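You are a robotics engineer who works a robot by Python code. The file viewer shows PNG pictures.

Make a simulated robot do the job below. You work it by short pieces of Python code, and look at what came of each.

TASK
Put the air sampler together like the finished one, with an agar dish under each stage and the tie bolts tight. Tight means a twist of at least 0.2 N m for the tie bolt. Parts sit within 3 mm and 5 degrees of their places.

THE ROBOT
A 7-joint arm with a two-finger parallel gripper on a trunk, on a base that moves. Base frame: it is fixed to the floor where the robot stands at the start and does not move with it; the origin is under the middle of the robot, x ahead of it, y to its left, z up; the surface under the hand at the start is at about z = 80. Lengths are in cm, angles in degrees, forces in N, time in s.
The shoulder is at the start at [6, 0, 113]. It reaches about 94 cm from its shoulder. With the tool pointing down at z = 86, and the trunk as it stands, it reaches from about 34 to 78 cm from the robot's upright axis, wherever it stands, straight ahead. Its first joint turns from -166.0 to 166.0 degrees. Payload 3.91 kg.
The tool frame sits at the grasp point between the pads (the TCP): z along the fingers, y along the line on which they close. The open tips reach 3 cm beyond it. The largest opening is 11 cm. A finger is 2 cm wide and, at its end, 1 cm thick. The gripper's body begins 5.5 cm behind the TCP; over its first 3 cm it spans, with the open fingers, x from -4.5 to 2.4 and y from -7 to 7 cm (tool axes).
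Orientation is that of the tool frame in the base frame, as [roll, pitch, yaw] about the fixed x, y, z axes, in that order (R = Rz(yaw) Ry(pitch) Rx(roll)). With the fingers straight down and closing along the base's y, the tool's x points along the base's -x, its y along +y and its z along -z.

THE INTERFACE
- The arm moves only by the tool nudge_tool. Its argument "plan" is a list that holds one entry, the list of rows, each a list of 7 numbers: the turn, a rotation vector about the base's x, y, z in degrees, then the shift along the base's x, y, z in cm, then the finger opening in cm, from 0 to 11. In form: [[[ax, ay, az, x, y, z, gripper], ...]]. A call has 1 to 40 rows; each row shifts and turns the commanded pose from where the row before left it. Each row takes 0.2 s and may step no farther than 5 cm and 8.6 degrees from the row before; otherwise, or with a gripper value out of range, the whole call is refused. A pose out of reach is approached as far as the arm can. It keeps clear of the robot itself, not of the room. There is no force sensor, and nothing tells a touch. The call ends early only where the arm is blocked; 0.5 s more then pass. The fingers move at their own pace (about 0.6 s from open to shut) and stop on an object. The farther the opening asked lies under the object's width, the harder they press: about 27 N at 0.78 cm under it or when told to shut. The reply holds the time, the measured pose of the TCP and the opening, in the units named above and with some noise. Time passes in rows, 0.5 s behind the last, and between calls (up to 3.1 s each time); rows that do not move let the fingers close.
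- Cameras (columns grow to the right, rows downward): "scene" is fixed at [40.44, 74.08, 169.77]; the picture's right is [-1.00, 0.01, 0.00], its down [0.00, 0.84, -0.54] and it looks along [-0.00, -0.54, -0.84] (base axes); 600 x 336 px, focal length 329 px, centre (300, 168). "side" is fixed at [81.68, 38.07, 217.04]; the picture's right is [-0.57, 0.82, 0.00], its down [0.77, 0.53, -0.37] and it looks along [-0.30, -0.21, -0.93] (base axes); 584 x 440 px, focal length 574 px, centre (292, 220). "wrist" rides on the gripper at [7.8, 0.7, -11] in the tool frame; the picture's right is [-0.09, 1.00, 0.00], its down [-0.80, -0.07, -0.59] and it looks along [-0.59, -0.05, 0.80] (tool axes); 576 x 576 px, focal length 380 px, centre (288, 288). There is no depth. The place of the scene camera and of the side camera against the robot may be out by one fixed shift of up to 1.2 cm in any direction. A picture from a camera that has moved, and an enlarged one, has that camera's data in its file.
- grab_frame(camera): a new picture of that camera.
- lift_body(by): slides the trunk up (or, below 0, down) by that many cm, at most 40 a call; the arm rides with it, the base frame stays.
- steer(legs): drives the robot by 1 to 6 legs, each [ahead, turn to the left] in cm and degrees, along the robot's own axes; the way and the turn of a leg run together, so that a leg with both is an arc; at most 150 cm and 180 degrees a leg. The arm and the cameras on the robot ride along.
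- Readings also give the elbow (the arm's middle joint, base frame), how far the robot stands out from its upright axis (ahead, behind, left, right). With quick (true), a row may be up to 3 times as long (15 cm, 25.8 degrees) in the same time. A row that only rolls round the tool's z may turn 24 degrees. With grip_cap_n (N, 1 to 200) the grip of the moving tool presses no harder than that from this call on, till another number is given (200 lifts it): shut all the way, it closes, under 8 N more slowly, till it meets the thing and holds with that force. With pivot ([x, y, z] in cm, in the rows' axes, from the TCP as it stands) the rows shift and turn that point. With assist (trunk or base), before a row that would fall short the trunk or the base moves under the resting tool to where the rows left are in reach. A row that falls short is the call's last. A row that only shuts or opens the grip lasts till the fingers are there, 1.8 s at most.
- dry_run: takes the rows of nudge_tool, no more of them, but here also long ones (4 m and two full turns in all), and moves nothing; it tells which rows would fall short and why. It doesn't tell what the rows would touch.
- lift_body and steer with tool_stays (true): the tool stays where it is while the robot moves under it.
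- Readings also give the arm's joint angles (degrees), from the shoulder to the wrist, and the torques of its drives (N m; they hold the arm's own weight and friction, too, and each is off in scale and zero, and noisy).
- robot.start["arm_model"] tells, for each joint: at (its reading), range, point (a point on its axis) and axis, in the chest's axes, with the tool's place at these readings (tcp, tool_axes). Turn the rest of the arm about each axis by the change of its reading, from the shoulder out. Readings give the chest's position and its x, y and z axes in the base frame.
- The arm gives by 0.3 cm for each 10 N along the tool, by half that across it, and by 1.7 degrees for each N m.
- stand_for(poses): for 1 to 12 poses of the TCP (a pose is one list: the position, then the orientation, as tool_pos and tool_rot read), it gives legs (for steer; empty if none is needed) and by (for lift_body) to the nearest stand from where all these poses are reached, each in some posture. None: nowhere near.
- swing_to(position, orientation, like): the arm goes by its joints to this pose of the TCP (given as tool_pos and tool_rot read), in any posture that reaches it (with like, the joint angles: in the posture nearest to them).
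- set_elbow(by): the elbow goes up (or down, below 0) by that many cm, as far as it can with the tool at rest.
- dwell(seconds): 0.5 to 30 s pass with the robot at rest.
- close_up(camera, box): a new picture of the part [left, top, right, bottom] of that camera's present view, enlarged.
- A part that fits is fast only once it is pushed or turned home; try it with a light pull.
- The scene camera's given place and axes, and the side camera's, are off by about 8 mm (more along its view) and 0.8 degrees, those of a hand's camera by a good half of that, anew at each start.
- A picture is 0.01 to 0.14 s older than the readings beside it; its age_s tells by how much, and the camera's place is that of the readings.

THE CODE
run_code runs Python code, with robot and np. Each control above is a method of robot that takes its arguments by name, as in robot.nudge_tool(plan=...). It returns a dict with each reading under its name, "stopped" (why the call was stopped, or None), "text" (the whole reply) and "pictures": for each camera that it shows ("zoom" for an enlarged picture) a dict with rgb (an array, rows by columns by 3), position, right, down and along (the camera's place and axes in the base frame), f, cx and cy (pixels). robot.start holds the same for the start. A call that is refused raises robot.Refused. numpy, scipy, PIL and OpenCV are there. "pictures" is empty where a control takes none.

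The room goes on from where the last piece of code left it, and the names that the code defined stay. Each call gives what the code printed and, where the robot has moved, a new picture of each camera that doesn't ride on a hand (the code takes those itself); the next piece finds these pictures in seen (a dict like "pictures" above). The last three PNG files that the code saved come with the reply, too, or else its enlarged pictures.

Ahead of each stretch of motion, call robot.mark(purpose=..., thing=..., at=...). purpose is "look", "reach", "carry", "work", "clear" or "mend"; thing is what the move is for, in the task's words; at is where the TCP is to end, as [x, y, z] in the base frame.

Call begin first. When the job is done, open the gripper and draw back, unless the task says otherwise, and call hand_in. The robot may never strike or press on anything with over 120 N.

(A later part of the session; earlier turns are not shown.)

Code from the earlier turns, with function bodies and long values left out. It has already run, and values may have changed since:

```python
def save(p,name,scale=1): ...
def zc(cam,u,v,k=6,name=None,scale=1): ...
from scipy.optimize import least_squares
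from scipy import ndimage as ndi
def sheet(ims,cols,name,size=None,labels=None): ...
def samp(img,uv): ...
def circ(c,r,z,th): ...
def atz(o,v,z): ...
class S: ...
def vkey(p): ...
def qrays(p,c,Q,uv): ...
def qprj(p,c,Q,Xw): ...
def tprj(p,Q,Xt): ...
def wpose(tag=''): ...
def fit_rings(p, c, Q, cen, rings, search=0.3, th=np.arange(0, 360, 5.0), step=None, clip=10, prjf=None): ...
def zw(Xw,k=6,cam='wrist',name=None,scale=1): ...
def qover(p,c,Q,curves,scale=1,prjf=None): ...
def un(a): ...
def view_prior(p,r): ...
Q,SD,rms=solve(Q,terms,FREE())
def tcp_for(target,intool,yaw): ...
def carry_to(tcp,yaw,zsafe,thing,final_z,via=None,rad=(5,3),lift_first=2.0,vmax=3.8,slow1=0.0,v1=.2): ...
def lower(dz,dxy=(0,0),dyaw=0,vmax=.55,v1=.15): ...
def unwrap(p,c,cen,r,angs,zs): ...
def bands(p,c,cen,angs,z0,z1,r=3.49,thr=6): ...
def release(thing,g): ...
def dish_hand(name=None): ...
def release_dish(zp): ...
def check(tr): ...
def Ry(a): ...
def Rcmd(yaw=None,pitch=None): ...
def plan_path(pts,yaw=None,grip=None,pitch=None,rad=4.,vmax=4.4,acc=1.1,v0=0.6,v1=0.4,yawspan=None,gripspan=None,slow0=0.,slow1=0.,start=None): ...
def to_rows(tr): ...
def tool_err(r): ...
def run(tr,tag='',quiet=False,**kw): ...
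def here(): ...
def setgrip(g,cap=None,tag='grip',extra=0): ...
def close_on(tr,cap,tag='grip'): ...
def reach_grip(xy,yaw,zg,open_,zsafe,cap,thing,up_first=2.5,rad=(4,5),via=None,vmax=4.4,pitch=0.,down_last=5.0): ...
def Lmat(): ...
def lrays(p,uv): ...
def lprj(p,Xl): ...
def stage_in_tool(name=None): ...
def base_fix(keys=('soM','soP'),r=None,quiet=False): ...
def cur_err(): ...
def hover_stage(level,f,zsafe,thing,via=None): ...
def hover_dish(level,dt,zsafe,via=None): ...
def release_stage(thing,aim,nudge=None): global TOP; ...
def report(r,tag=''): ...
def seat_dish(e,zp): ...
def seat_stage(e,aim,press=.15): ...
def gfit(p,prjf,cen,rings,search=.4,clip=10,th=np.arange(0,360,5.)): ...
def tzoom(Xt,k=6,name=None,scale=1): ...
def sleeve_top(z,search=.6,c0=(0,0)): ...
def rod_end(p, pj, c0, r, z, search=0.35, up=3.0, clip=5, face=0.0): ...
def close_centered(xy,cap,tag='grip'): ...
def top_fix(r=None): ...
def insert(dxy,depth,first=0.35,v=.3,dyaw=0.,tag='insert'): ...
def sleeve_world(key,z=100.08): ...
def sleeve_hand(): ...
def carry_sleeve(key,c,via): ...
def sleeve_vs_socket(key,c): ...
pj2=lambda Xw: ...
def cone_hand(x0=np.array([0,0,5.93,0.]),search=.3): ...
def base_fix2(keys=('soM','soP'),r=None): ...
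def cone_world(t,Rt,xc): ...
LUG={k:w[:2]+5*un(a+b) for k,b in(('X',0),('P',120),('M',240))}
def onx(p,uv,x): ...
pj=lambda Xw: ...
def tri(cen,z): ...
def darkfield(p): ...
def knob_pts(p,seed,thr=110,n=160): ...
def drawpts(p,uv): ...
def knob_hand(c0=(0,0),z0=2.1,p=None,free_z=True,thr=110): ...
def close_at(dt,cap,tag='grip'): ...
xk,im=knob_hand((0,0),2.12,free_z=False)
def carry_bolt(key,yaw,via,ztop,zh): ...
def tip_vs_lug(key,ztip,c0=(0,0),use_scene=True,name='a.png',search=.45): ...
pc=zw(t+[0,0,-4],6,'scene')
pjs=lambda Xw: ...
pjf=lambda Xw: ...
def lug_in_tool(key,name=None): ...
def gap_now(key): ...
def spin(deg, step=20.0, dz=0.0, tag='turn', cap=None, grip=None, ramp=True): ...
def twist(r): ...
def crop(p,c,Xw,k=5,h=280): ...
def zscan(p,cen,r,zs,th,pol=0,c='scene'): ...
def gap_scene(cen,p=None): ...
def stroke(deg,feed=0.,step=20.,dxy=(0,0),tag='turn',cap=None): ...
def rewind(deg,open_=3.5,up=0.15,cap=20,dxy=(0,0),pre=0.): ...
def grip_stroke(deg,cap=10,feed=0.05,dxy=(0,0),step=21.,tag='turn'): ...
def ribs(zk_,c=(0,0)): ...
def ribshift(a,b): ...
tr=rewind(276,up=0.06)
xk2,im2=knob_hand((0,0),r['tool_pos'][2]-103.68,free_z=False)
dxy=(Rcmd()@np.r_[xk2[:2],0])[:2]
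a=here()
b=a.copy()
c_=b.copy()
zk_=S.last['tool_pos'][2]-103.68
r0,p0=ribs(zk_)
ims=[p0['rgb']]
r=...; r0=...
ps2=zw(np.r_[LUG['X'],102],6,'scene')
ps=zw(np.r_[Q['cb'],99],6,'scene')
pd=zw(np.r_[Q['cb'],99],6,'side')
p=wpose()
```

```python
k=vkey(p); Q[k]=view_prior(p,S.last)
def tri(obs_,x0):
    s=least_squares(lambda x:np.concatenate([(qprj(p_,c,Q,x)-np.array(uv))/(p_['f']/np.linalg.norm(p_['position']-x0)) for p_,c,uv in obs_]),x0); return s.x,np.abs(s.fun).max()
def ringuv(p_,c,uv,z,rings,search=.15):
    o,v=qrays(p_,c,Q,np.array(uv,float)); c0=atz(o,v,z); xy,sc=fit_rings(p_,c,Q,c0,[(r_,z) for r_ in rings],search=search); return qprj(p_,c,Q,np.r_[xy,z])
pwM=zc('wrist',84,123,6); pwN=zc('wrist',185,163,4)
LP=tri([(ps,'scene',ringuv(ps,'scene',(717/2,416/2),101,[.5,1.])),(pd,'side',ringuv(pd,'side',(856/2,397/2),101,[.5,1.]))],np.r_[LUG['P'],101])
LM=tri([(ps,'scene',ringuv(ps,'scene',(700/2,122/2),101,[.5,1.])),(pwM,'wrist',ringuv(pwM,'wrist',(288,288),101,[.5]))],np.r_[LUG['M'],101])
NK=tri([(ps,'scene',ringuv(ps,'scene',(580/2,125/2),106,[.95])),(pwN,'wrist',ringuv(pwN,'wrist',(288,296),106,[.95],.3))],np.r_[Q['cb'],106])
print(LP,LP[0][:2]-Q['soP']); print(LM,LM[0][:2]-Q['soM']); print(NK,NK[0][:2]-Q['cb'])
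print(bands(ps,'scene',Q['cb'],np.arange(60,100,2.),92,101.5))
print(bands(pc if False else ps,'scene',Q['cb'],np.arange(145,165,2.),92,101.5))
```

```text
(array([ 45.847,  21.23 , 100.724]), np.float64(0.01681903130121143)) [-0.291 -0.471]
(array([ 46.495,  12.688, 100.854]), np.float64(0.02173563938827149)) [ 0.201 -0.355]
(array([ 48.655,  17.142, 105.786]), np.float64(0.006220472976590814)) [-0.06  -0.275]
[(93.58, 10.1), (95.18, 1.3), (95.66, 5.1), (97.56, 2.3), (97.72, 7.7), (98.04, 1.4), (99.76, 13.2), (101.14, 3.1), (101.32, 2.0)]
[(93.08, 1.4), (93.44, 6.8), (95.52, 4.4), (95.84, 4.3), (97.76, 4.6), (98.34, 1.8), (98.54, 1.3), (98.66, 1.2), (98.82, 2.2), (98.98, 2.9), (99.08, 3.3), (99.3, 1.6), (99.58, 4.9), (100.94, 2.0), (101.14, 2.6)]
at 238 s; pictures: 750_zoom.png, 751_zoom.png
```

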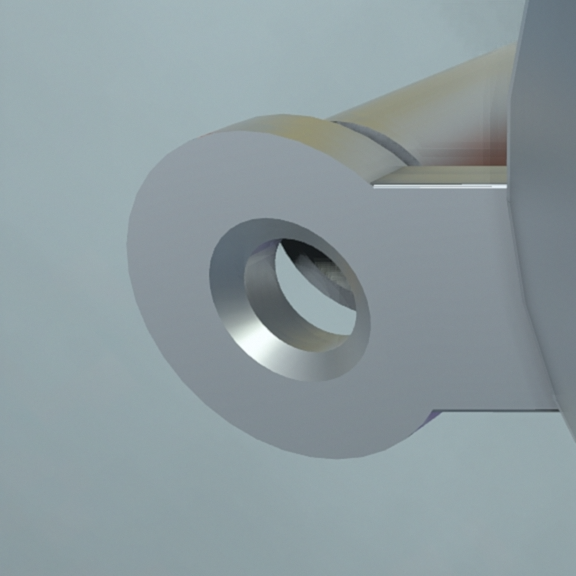

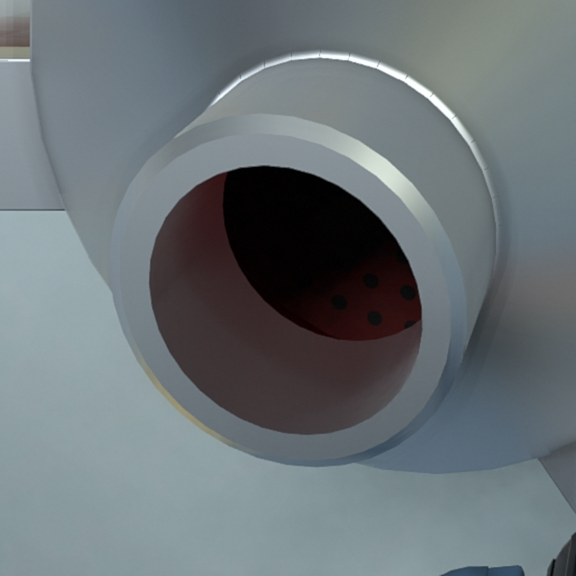

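```python
robot.mark(purpose='mend',thing='inlet cone',at=[48.7,17.2,106.9])
a=here(); b=a.copy(); b[4]=4.6
tr=plan_path([[S.pos[0],S.pos[1],107.3],[48.7,17.28,107.3],[48.7,17.28,106.85]],yaw=3.,rad=[1,.4],vmax=1.5,acc=.5,v0=.5,v1=.25,yawspan=(.3,4.),start=b); print(tr.round(2))
r=run(np.r_[[a],tr],'at neck')
t,Rt,ims=base_fix2(); xc,ims2=cone_hand([0,0,t[2]-100.78,-1.2],.4); w,a_=cone_world(t,Rt,xc); print('cone',w,a_,'off',w[:2]-Q['cb'])
sheet(ims+ims2,2,'a.png',450)
```

```text
[[ 53.72  17.67 105.76 -20.     4.6    0.  ]
 [ 53.71  17.67 106.43 -18.52   4.6    0.  ]
 [ 53.1   17.62 107.17 -12.05   4.6    0.  ]
 [ 52.16  17.55 107.3   -4.7    4.6    0.  ]
 [ 50.98  17.46 107.3    2.42   4.6    0.  ]
 [ 49.71  17.36 107.3    3.     4.6    0.  ]
 [ 48.86  17.29 107.24   3.     4.6    0.  ]
 [ 48.7   17.28 106.85   3.     4.6    0.  ]]
at neck t=240.5 cmd [ 48.7   17.28 106.85] yaw 3.0 | err [ 0.   -0.06  0.09] [-0.09 -0.2  -0.2 ] gap 4.59 stop None chest [0.04, 0.02, 112.88] 
   q [-39.7, 21.7, -21.6, 110.0, 10.0, 50.0, 10.2] tq [-0.21, -15.38, -1.1, -6.96, 0.04, 0.1, -0.01]
  fix: tool [ 48.669  17.177 106.958] err [-0.031 -0.103  0.108] rot [-0.02 -0.23 -0.17] scores [0.98, 0.95] rms [0.4, 0.3, 0.3]
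  cone in tool [ 0.054 -0.056  6.159 -1.319] [np.float64(0.93), np.float64(0.91)]
cone [ 48.642  17.117 100.799] 4.149172819263653 off [-0.073 -0.3  ]
at 240 s; pictures: scene, side, a.png
```

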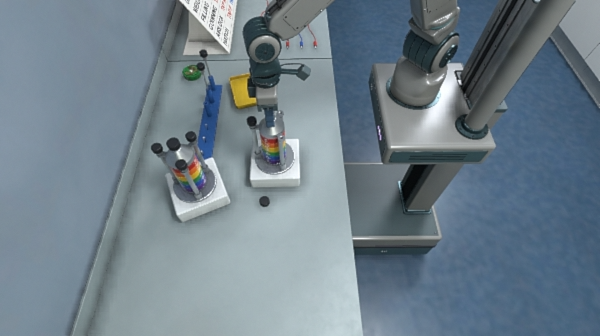

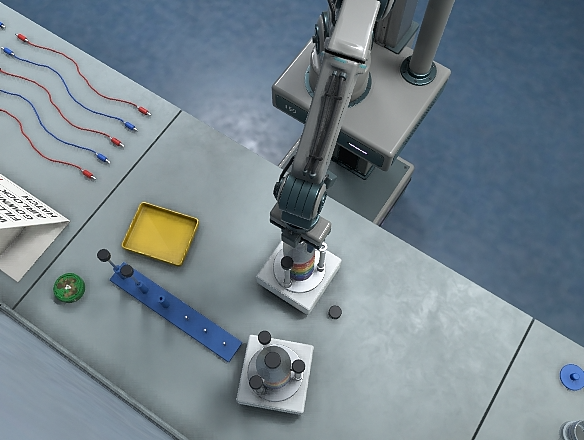

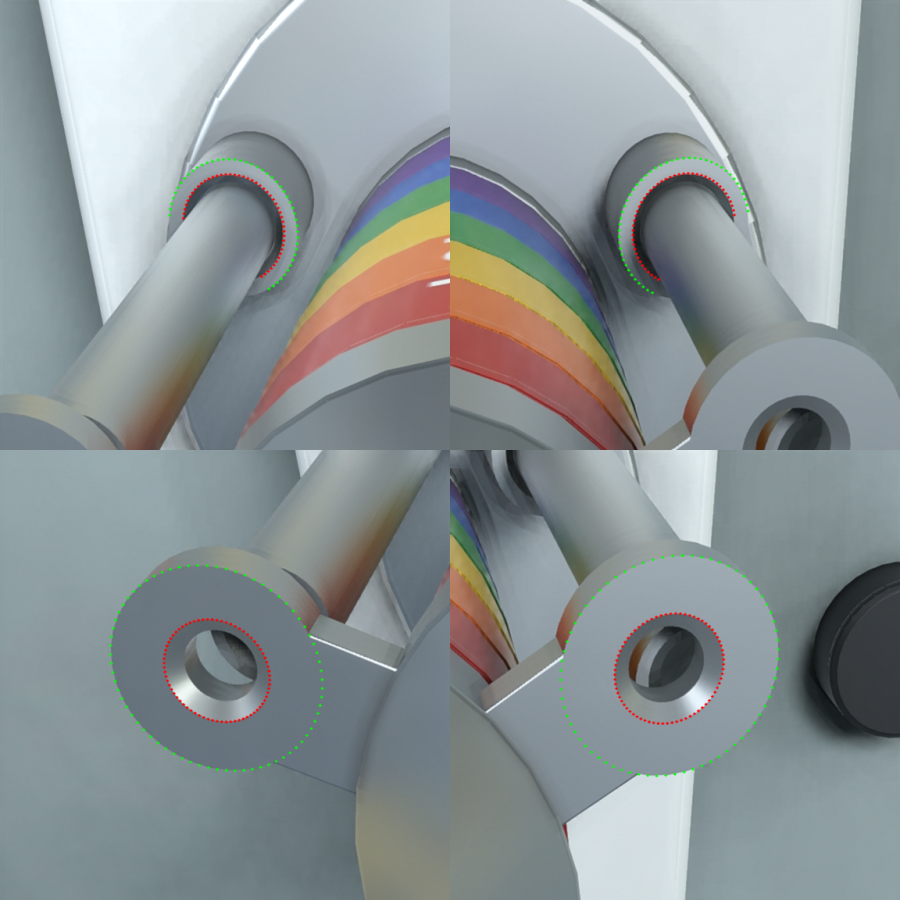

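```python
print(S.pos,S.yaw,S.grip,S.pitch)
print(LUG)
pw=robot.grab_frame(camera='wrist')['pictures']['wrist']
ps=robot.grab_frame(camera='scene')['pictures']['scene']
pd=robot.grab_frame(camera='side')['pictures']['side']
from PIL import Image
Image.fromarray(pw['rgb']).save('w.png'); Image.fromarray(ps['rgb']).resize((1200,672)).save('s.png'); Image.fromarray(pd['rgb']).resize((1168,880)).save('d.png')
```

```text
[ 48.7   17.28 106.85] 3.0 4.6 0.0
{'X': array([53.734, 17.506]), 'P': array([46.179, 21.74 ]), 'M': array([46.29, 13.08])}
at 240 s; pictures: w.png, s.png, d.png
```

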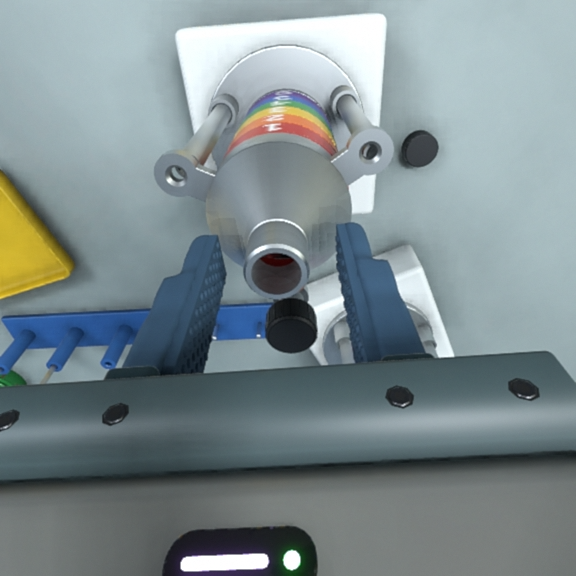

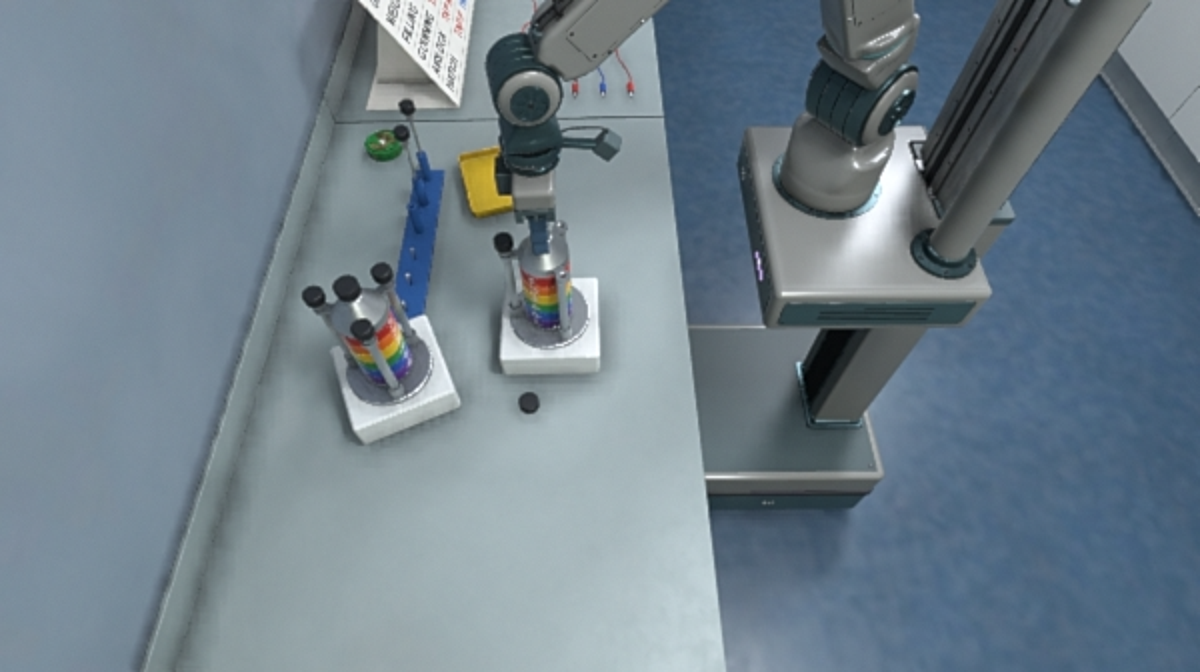

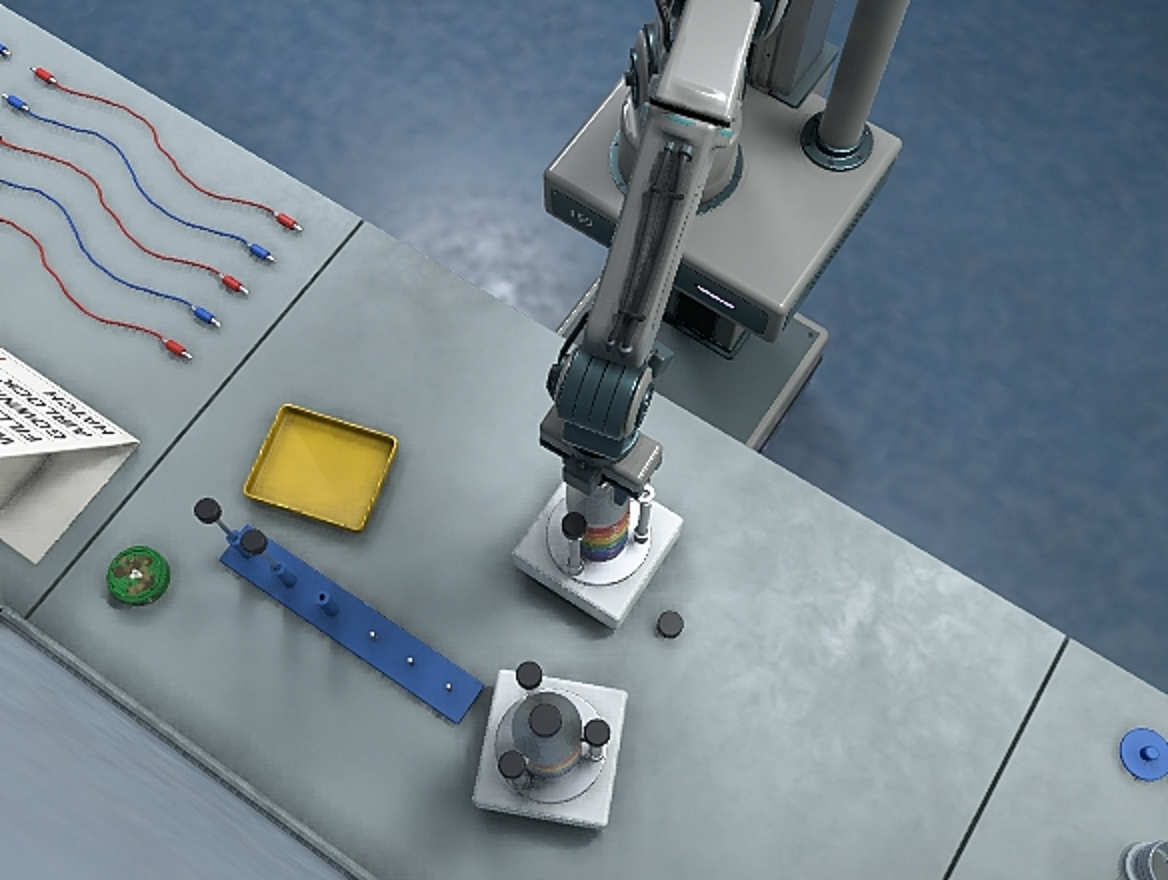

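```python
robot.mark(purpose='mend',thing='inlet cone',at=[48.76,17.55,106.85])
r=close_at([0,-0.05,0],12)
print(r['joint torques'])
t,Rt,ims=base_fix2(); xc,im2=cone_hand(xc,.25); w,a=cone_world(t,Rt,xc); print('cone',w.round(3),round(a,2),'off',(w[:2]-Q['cb']).round(3))
p=robot.grab_frame(camera='wrist')['pictures']['wrist']
pz=zw(np.r_[Q['cb'],94],2.5,'wrist')
sheet([pz['rgb']]+im2+ims[:1],2,'a.png')
```

```text
grip t=242.1 cmd [ 48.7   17.23 106.85] yaw 3.0 | err [-0.1  -0.04  0.32] [-0.09 -0.2  -0.2 ] gap 2.44 stop None chest [0.01, 0.0, 112.89] 
   q [-39.8, 21.6, -21.6, 110.0, 10.0, 50.1, 10.3] tq [-0.67, -14.76, -1.08, -6.29, -0.03, 0.02, 0.02]
[-0.67, -14.76, -1.08, -6.29, -0.03, 0.02, 0.02]
  fix: tool [ 48.61   17.195 106.971] err [-0.093 -0.035  0.121] rot [-0.15 -0.16 -0.24] scores [0.98, 0.95] rms [0.6, 0.3, 0.4]
  cone in tool [-0.03   0.009  6.202 -1.277] [np.float64(0.93), np.float64(0.91)]
cone [ 48.656  17.19  100.769] 4.04 off [-0.059 -0.227]
at 242 s; pictures: scene, side, a.png
```

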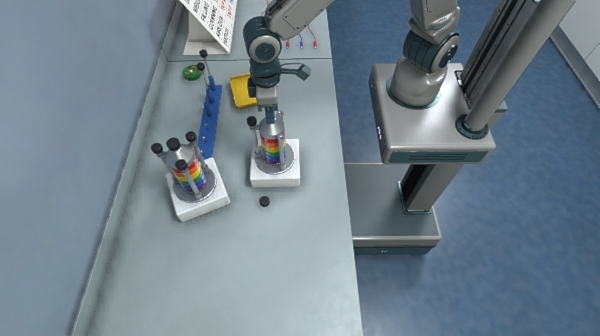

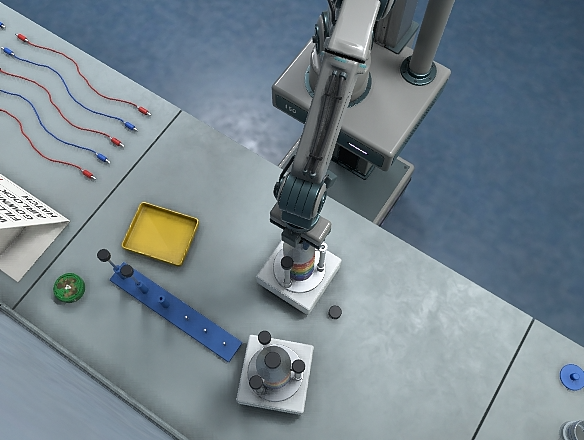

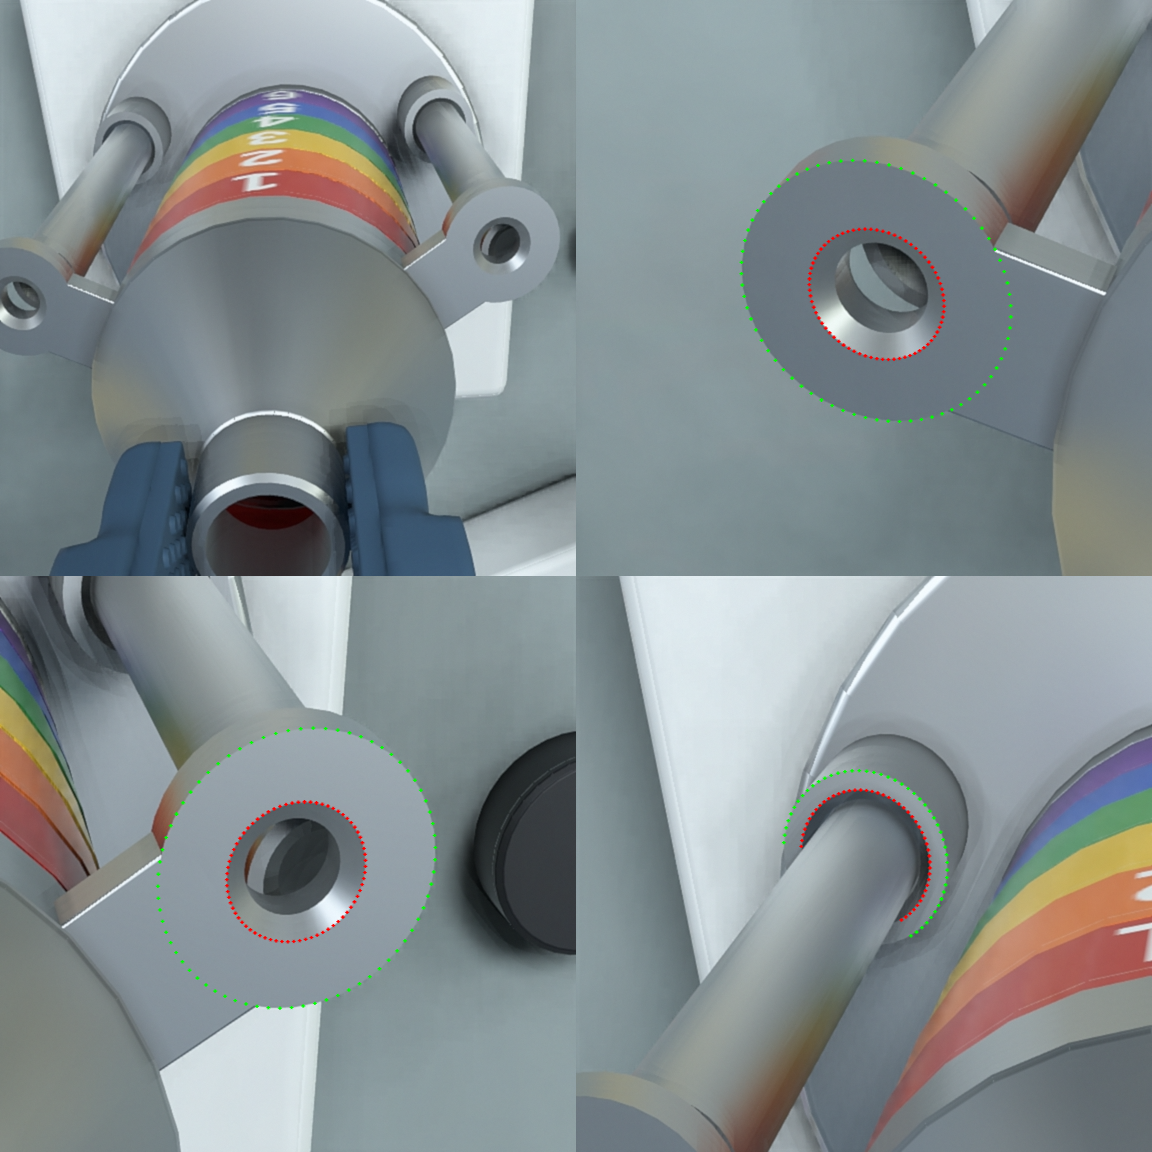

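```python
a=here(); rows=[a]
for f in (.3,.65,1.0):
    b=a.copy(); b[0]+=0.06*f; b[1]+=0.27*f; b[3]-=3.0*f; rows.append(b)
r=run(np.array(rows),'mend')
t,Rt,ims=base_fix2(); xc,im2=cone_hand(xc,.25); w,a=cone_world(t,Rt,xc); print('cone',w.round(3),round(a,2),'off',(w[:2]-Q['cb']).round(3))
pz=zw(np.r_[Q['cb'],94],2.5,'wrist')
sheet([pz['rgb']]+im2+ims[:1],2,'a.png')
```

```text
mend t=243.0 cmd [ 48.76  17.5  106.85] yaw 0.0 | err [-0.12 -0.14  0.16] [-0.2 -0.3  0.1] gap 2.44 stop None chest [0.01, -0.01, 112.88] 
   q [-40.4, 21.8, -22.1, 109.8, 10.1, 50.2, 13.0] tq [-1.4, -15.07, -1.12, -7.21, 0.24, 0.06, 0.03]
  fix: tool [ 48.609  17.408 106.976] err [-0.153 -0.092  0.126] rot [-0.23 -0.21  0.22] scores [0.99, 0.96] rms [0.5, 0.6, 0.6]
  cone in tool [-0.031  0.008  6.203 -1.295] [np.float64(0.94), np.float64(0.88)]
cone [ 48.662  17.391 100.773] 1.52 off [-0.053 -0.026]
at 243 s; pictures: scene, side, a.png
```

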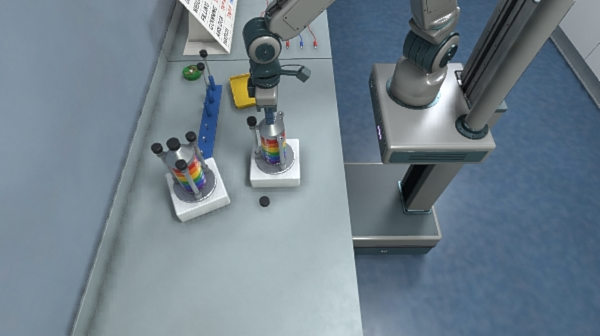

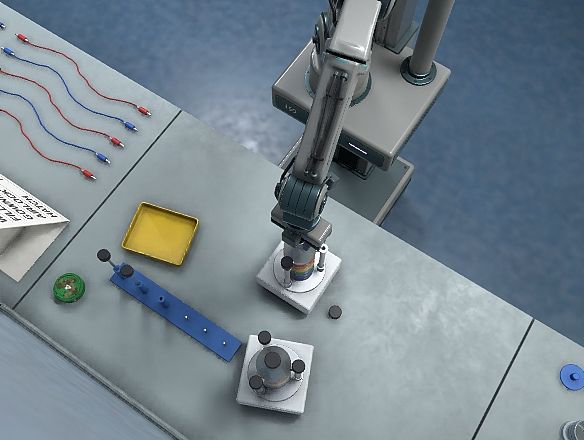

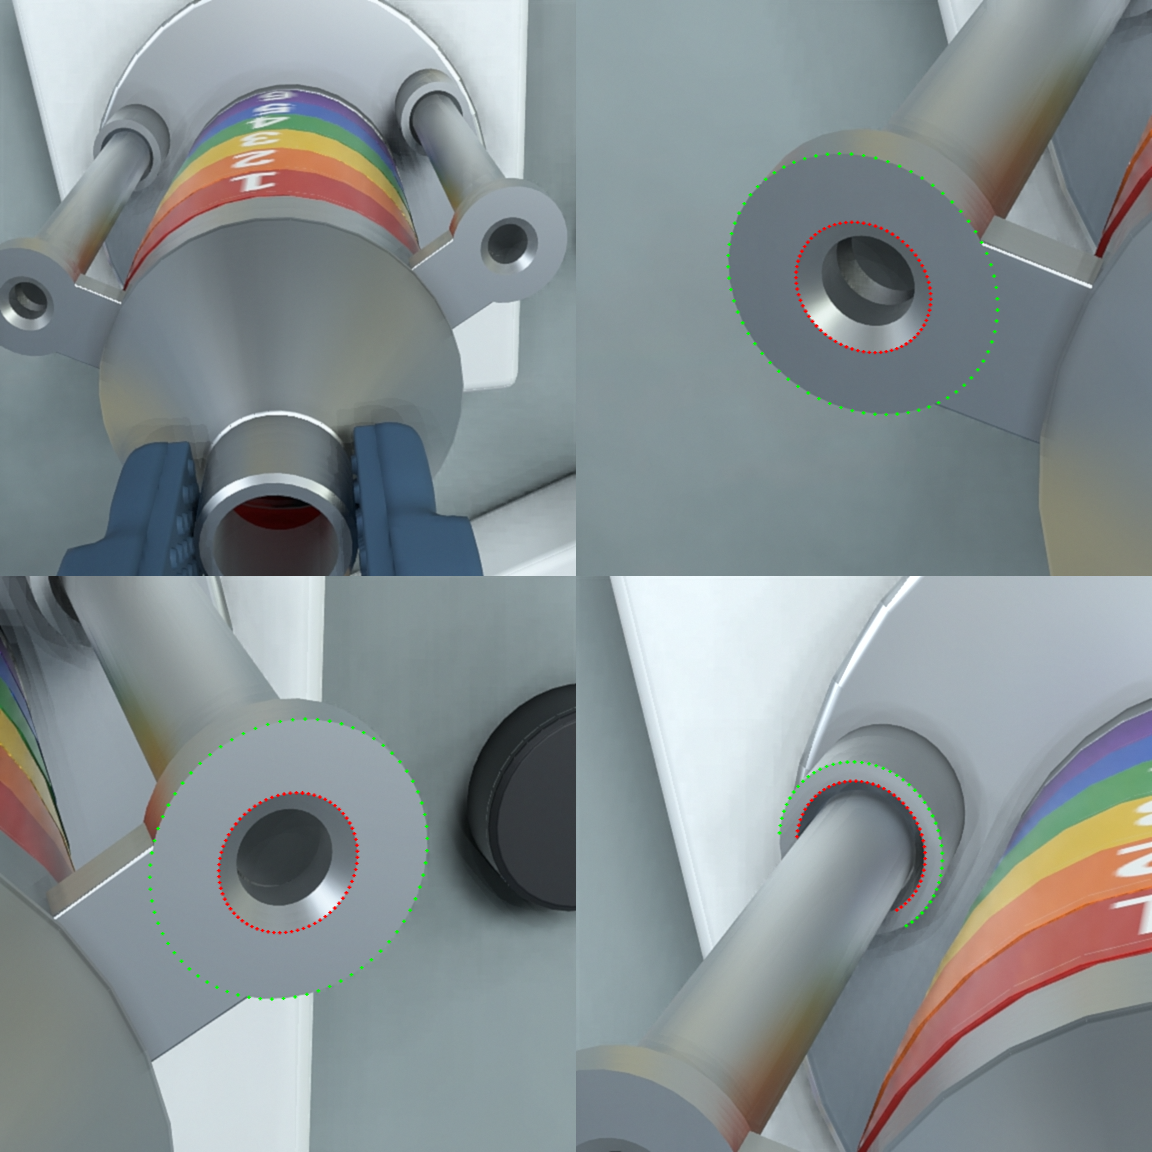

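```python
def stack_fit(name='a.png'):
    p=zw(np.r_[Q['cb']+[-3,0],94.5],3.2,'wrist'); pj=lambda Xw:qprj(p,'wrist',Q,Xw); cs=[]; out=[]
    th=180+np.arange(-56,57,2.); th=th[np.abs(th-180)>14]
    for i in range(7):
        z=87.4+2*i
        c,sc=gfit(p,pj,Q['cb'],[(3.5,z,th)],search=.25,clip=8); print('  bottom of',6-i if i<6 else 'cone',(c-Q['cb']).round(3),round(sc,2)); cs.append(circ(c,3.5,z,th[::2])); out.append(c-Q['cb'])
    im=qover(p,'wrist',Q,cs,2); Image.fromarray(np.asarray(im).astype('uint8')).save(name); return np.array(out),p
o,p=stack_fit()
```

```text
  bottom of 6 [-0.074  0.012] 0.97
  bottom of 5 [ 0.259 -0.157] 0.87
  bottom of 4 [-0.033 -0.098] 0.95
  bottom of 3 [-0.054 -0.131] 1.0
  bottom of 2 [-0.059 -0.154] 0.93
  bottom of 1 [-0.087 -0.127] 0.94
  bottom of cone [-0.089 -0.081] 0.93
at 243 s; pictures: a.png
```

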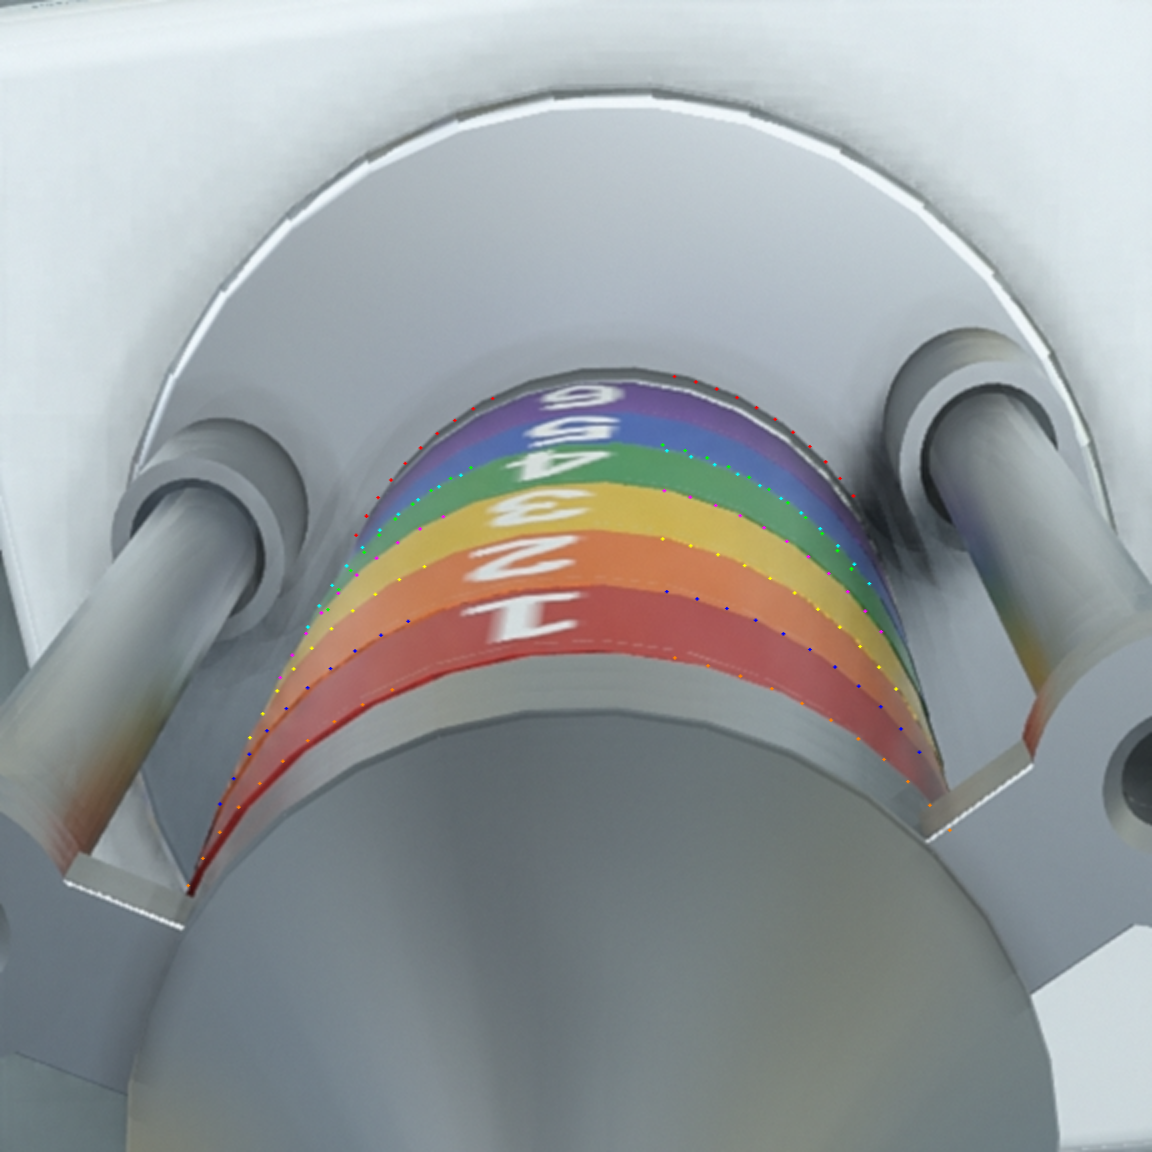

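```python
a=here(); b=a.copy(); b[0]+=.06; b[1]+=.07; b[3]-=.6
r=run(np.array([a,b,b]),'mend')
r=release('inlet cone',4.6)
t,Rt,ims=base_fix2(); xc,im2=cone_hand(xc,.25); w,a=cone_world(t,Rt,xc); print('cone',w.round(3),round(a,2),'off',(w[:2]-Q['cb']).round(3))
LUG={k:w[:2]+5*un(a+b) for k,b in (('X',0),('P',120),('M',240))}
for k in LUG: print(k,LUG[k].round(3),(LUG[k]-Q['so'+k]).round(3))
o,p=stack_fit('b.png')
sheet(im2,2,'a.png')
print(Q['b2'],Q['b1'],xk)
```

```text
mend t=243.7 cmd [ 48.82  17.57 106.85] yaw -0.6 | err [-0.12 -0.06  0.14] [-0.3  0.   0. ] gap 2.44 stop None chest [0.01, 0.01, 112.88] 
   q [-40.5, 22.0, -22.2, 109.5, 10.2, 50.5, 13.8] tq [-0.3, -15.92, -1.16, -6.91, 0.13, -0.13, -0.03]
release t=244.3 cmd [ 48.82  17.57 106.85] yaw -0.6 | err [-0.13 -0.05  0.13] [-0.2 -0.1 -0. ] gap 4.58 stop None chest [0.01, 0.0, 112.88] 
   q [-40.5, 22.0, -22.2, 109.6, 10.3, 50.4, 13.8] tq [-0.68, -15.55, -1.12, -6.78, -0.05, 0.01, 0.04]
  fix: tool [ 48.702  17.514 106.998] err [-0.121 -0.056  0.148] rot [-0.21 -0.08 -0.02] scores [0.99, 0.95] rms [0.2, 0.1, 0.1]
  cone in tool [-0.02  -0.025  6.206 -1.279] [np.float64(0.94), np.float64(0.89)]
cone [ 48.73   17.467 100.792] 0.66 off [0.015 0.05 ]
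X [53.73  17.524] [0.016 0.016]
P [46.181 21.768] [0.043 0.067]
M [46.28  13.108] [-0.014  0.065]
  bottom of 6 [-0.071  0.024] 0.97
  bottom of 5 [ 0.26  -0.157] 0.86
  bottom of 4 [-0.026 -0.087] 0.94
  bottom of 3 [-0.032 -0.097] 1.0
  bottom of 2 [-0.017 -0.055] 0.91
  bottom of 1 [-0.037 -0.045] 0.94
  bottom of cone [0.008 0.036] 0.94
[ 73.189 -11.173] [ 73.29  -17.668] [ 0.061 -0.001  2.12 ]
at 244 s; pictures: scene, side, b.png, a.png
```

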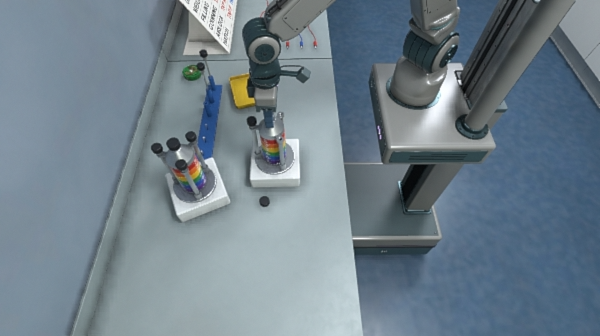

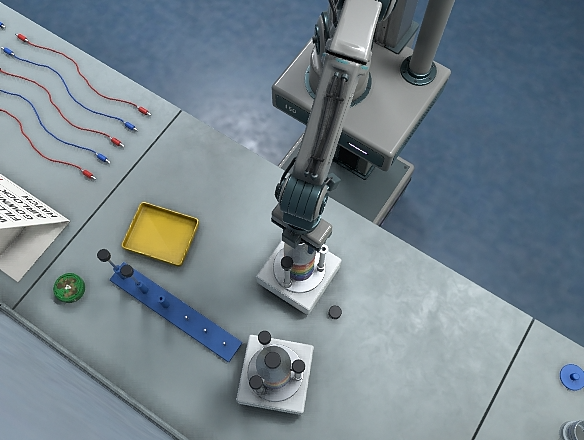

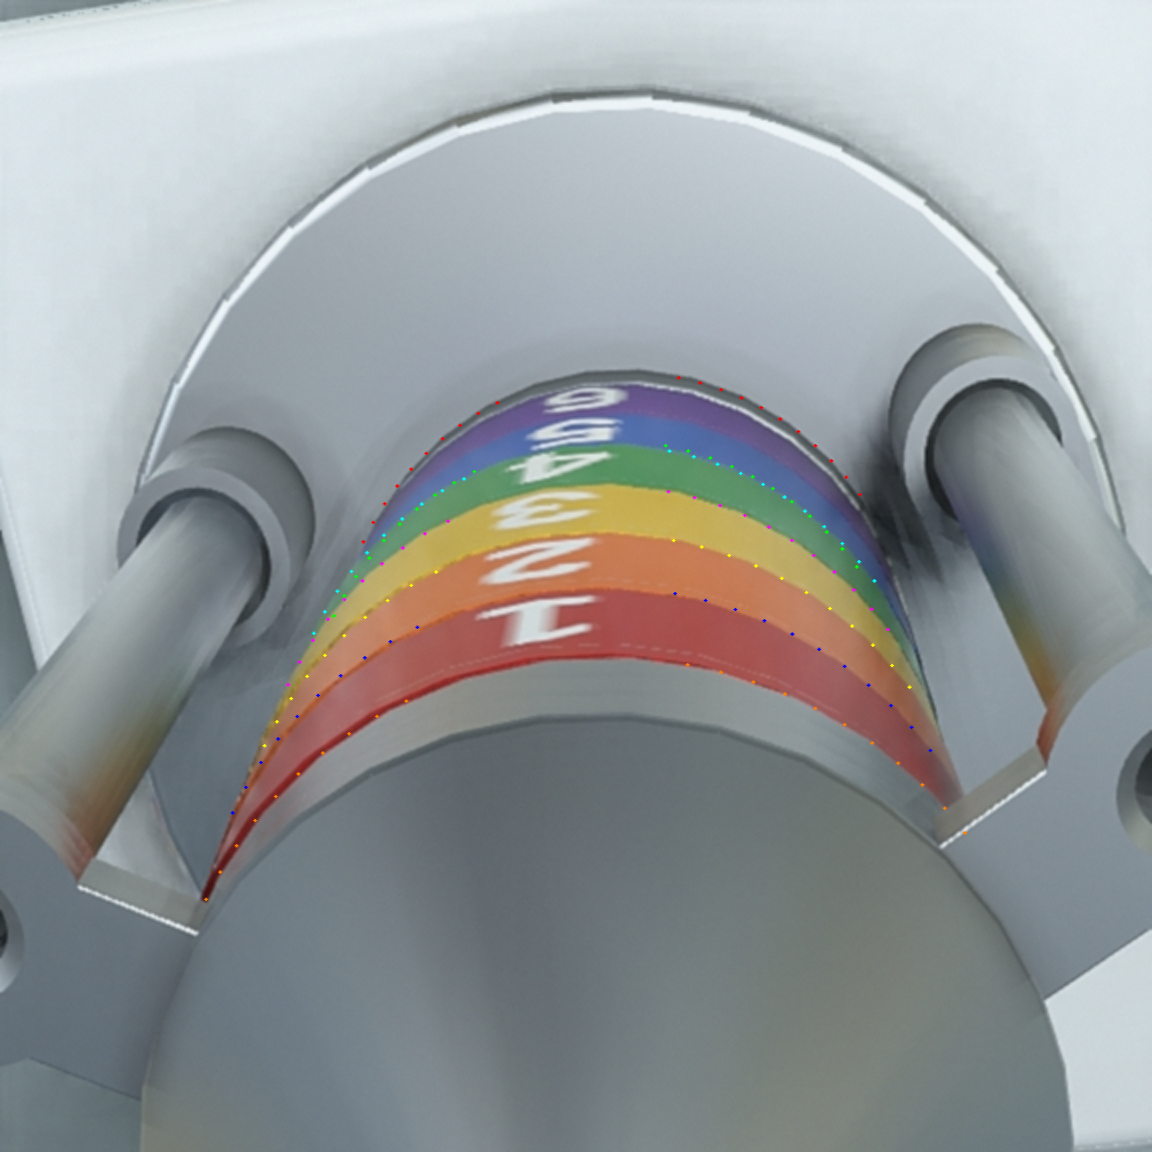

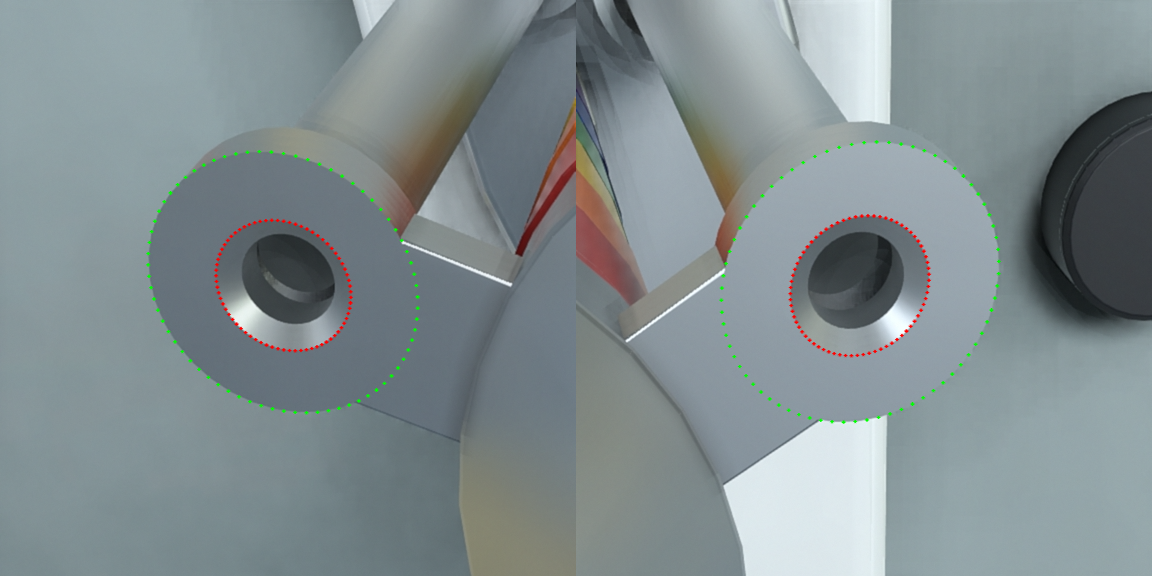

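```python
print({k:Q[k] for k in Q if ('sl' in k or 'sp' in k) and not k.startswith('v')})
ims=[]
for k in 'MP':
    p=zw(np.r_[LUG[k],99],5,'wrist')
    ims.append(qover(p,'wrist',Q,[circ(LUG[k],.6,z,np.arange(0,360,10.)) for z in (98.5,96.5)]+[circ(LUG[k],.35,100.08,np.arange(0,360,10.))]))
for k in 'MP':
    p=zw(np.r_[LUG[k],98],6,'scene'); im=qover(p,'scene',Q,[circ(LUG[k],.6,z,np.arange(0,360,30.)) for z in (98.5,96.5)],3); u,v=qprj(p,'scene',Q,np.r_[LUG[k],98.])*3; ims.append(im[int(v)-288:int(v)+288,int(u)-288:int(u)+288])
sheet(ims,2,'a.png')
```

```text
{}
at 244 s; pictures: a.png
```

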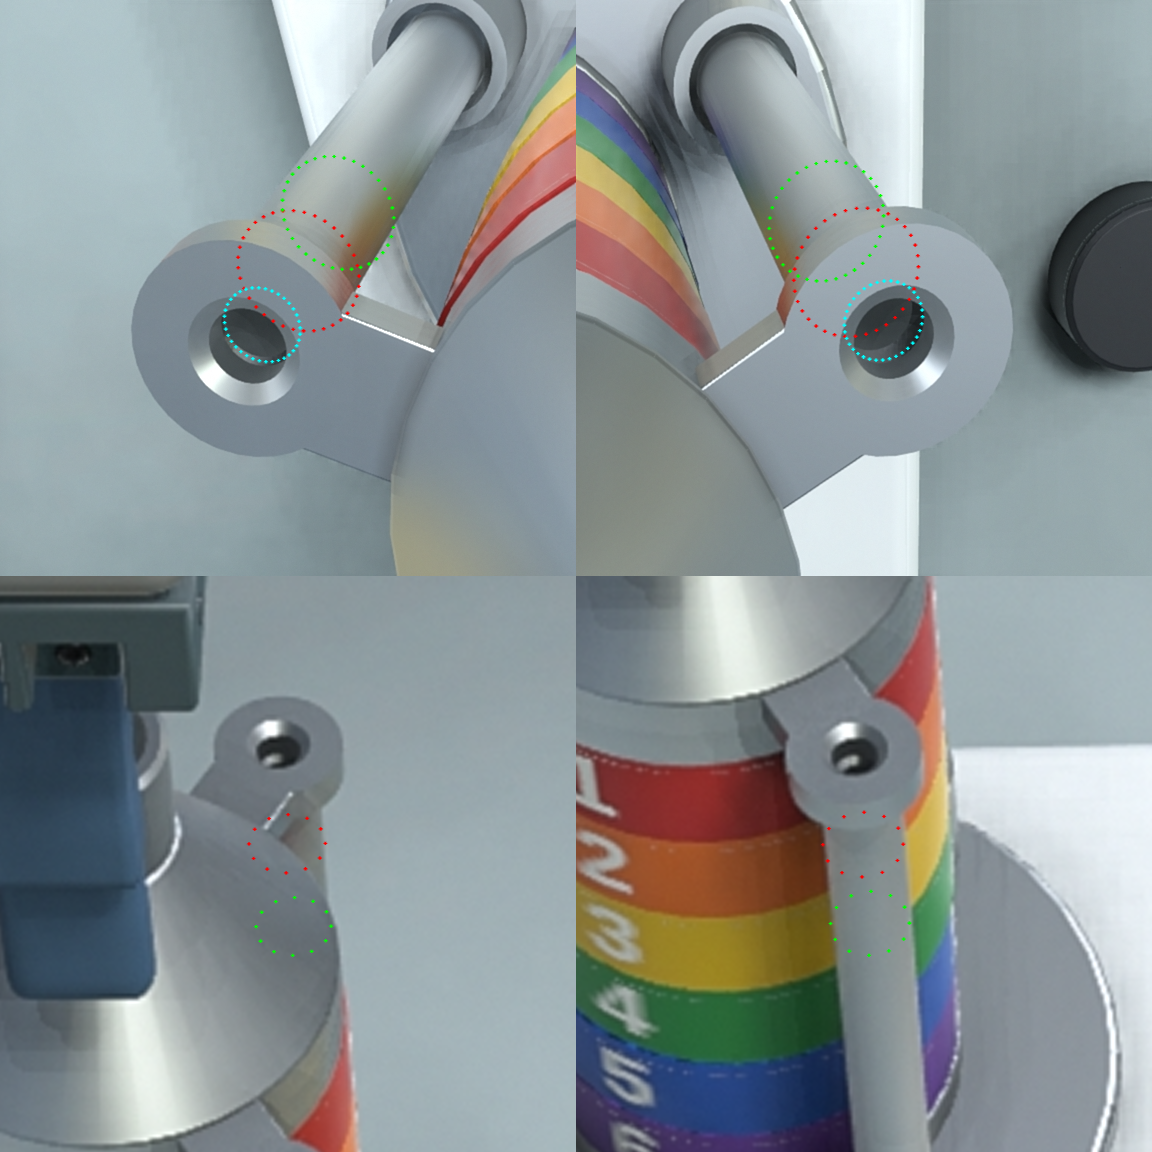

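```python
tr=reach_grip(Q['b2']+[0.03,0.08],90,99.65,4.6,111.5,20,'tie bolt',up_first=3.0,rad=(3,6),down_last=6.0)
print(len(tr)); print(tr[::2].round(1)); check(tr)
```

```text
19
[[ 48.8  17.6 106.8  -0.6   4.6   0. ]
 [ 49.1  17.2 110.1  -0.3   4.6   0. ]
 [ 53.2  12.5 111.5  10.6   4.6   0. ]
 [ 57.5   7.4 111.5  26.2   4.6   0. ]
 [ 61.3   3.  111.5  41.8   4.6   0. ]
 [ 65.   -1.4 111.5  57.5   4.6   0. ]
 [ 69.   -6.2 111.5  73.1   4.6   0. ]
 [ 72.8 -10.6 107.4  87.7   4.6   0. ]
 [ 73.2 -11.1 101.9  90.    4.6   0. ]
 [ 73.2 -11.1  99.6  90.    4.6   0. ]]
dry: every row is in reach
at 244 s; pictures: scene, side
```

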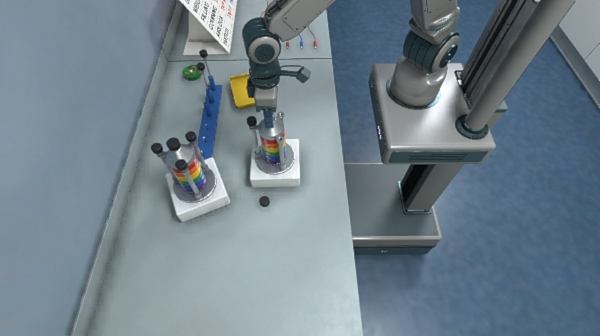

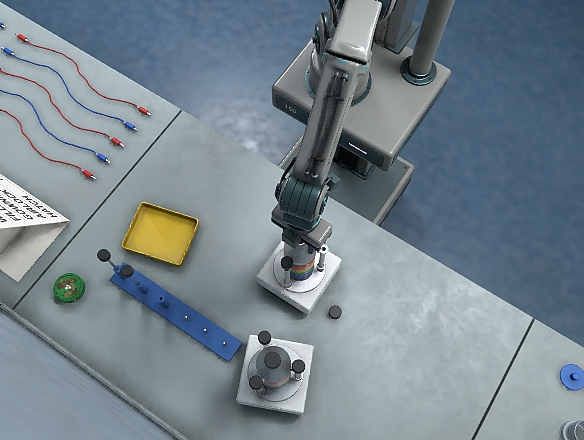

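```python
r=run(tr,'reach')
xk,im=knob_hand((0,0),r['tool_pos'][2]-97.53,free_z=False)
p=robot.grab_frame(camera='wrist')['pictures']['wrist']
sheet([p['rgb'],im],2,'a.png')
```

```text
reach t=248.4 cmd [ 73.22 -11.09  99.65] yaw 90.0 | err [-0.01  0.03 -0.05] [ 0.3  0.1 -0.1] gap 4.58 stop None chest [0.01, -0.01, 112.85] 
   q [6.9, 58.1, -6.0, 54.2, 5.6, 68.0, -102.0] tq [-0.87, -26.82, -0.49, -7.96, -0.05, -0.08, 0.07]
  knob [-0.009 -0.091  2.07 ] n 211 res 0.006
at 248 s; pictures: scene, side, a.png
```

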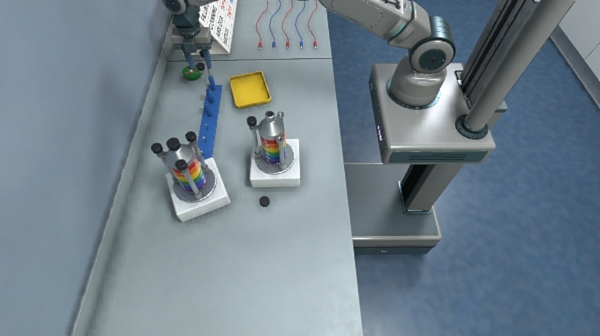

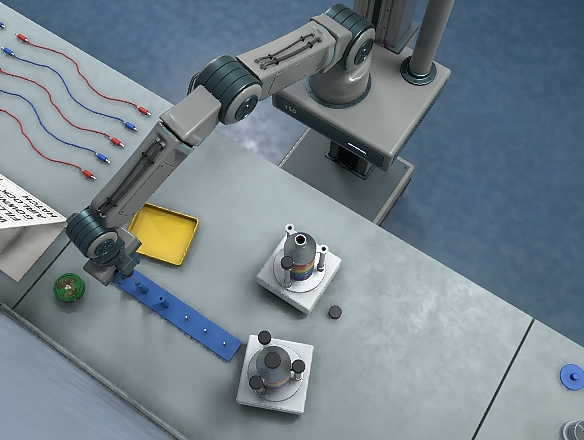

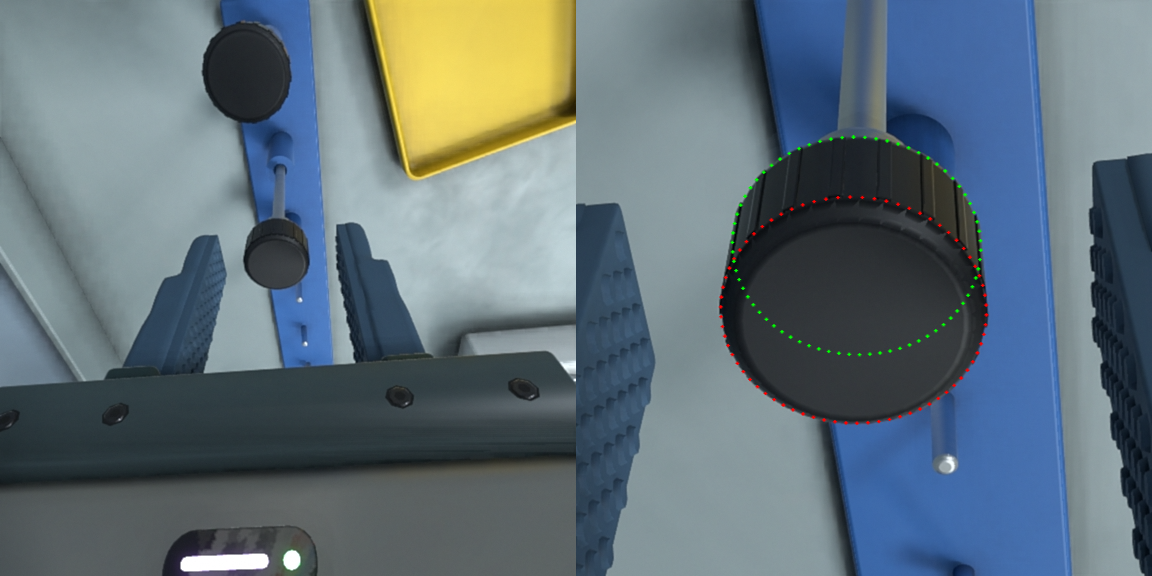

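```python
r=close_at([0,-0.08,0],20)
xk,im=knob_hand((0,0),r['tool_pos'][2]-97.53,free_z=False)
xk2,_=knob_hand((0,0),2.1,free_z=True)
tr=carry_bolt('P',195,[[62,3,126.5]],126.5,121)
print(len(tr)); print(tr[::2].round(1)); check(tr)
sheet([im],1,'a.png')
```

```text
grip t=250.2 cmd [ 73.3  -11.09  99.65] yaw 90.0 | err [ 0.02 -0.09  0.13] [ 0.3  0.1 -0.1] gap 2.5 stop None chest [0.02, 0.0, 112.85] 
   q [6.9, 58.2, -5.9, 53.8, 5.6, 68.3, -102.0] tq [-0.92, -27.31, -0.75, -7.77, -0.1, -0.06, 0.07]
  knob [-0.036 -0.022  2.249] n 70 res 0.016
  knob [ 0.044 -0.005  2.111] n 90 res 0.008
28
[[ 73.3 -11.1  99.6  90.    0.    0. ]
 [ 73.3 -11.1 101.   90.    0.    0. ]
 [ 73.3 -11.1 103.2  90.    0.    0. ]
 [ 73.3 -11.1 107.3  90.7   0.    0. ]
 [ 71.8  -9.2 112.8  98.7   0.    0. ]
 [ 68.5  -5.2 117.5 111.9   0.    0. ]
 [ 65.2  -1.  122.1 127.4   0.    0. ]
 [ 61.7   3.3 125.3 143.1   0.    0. ]
 [ 57.6   8.3 126.4 158.9   0.    0. ]
 [ 53.1  13.7 126.5 174.3   0.    0. ]
 [ 48.9  18.8 126.5 186.4   0.    0. ]
 [ 46.4  21.7 124.9 193.    0.    0. ]
 [ 46.3  21.9 122.1 195.    0.    0. ]
 [ 46.3  21.9 121.2 195.    0.    0. ]]
dry: every row is in reach
at 250 s; pictures: scene, side, a.png
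```

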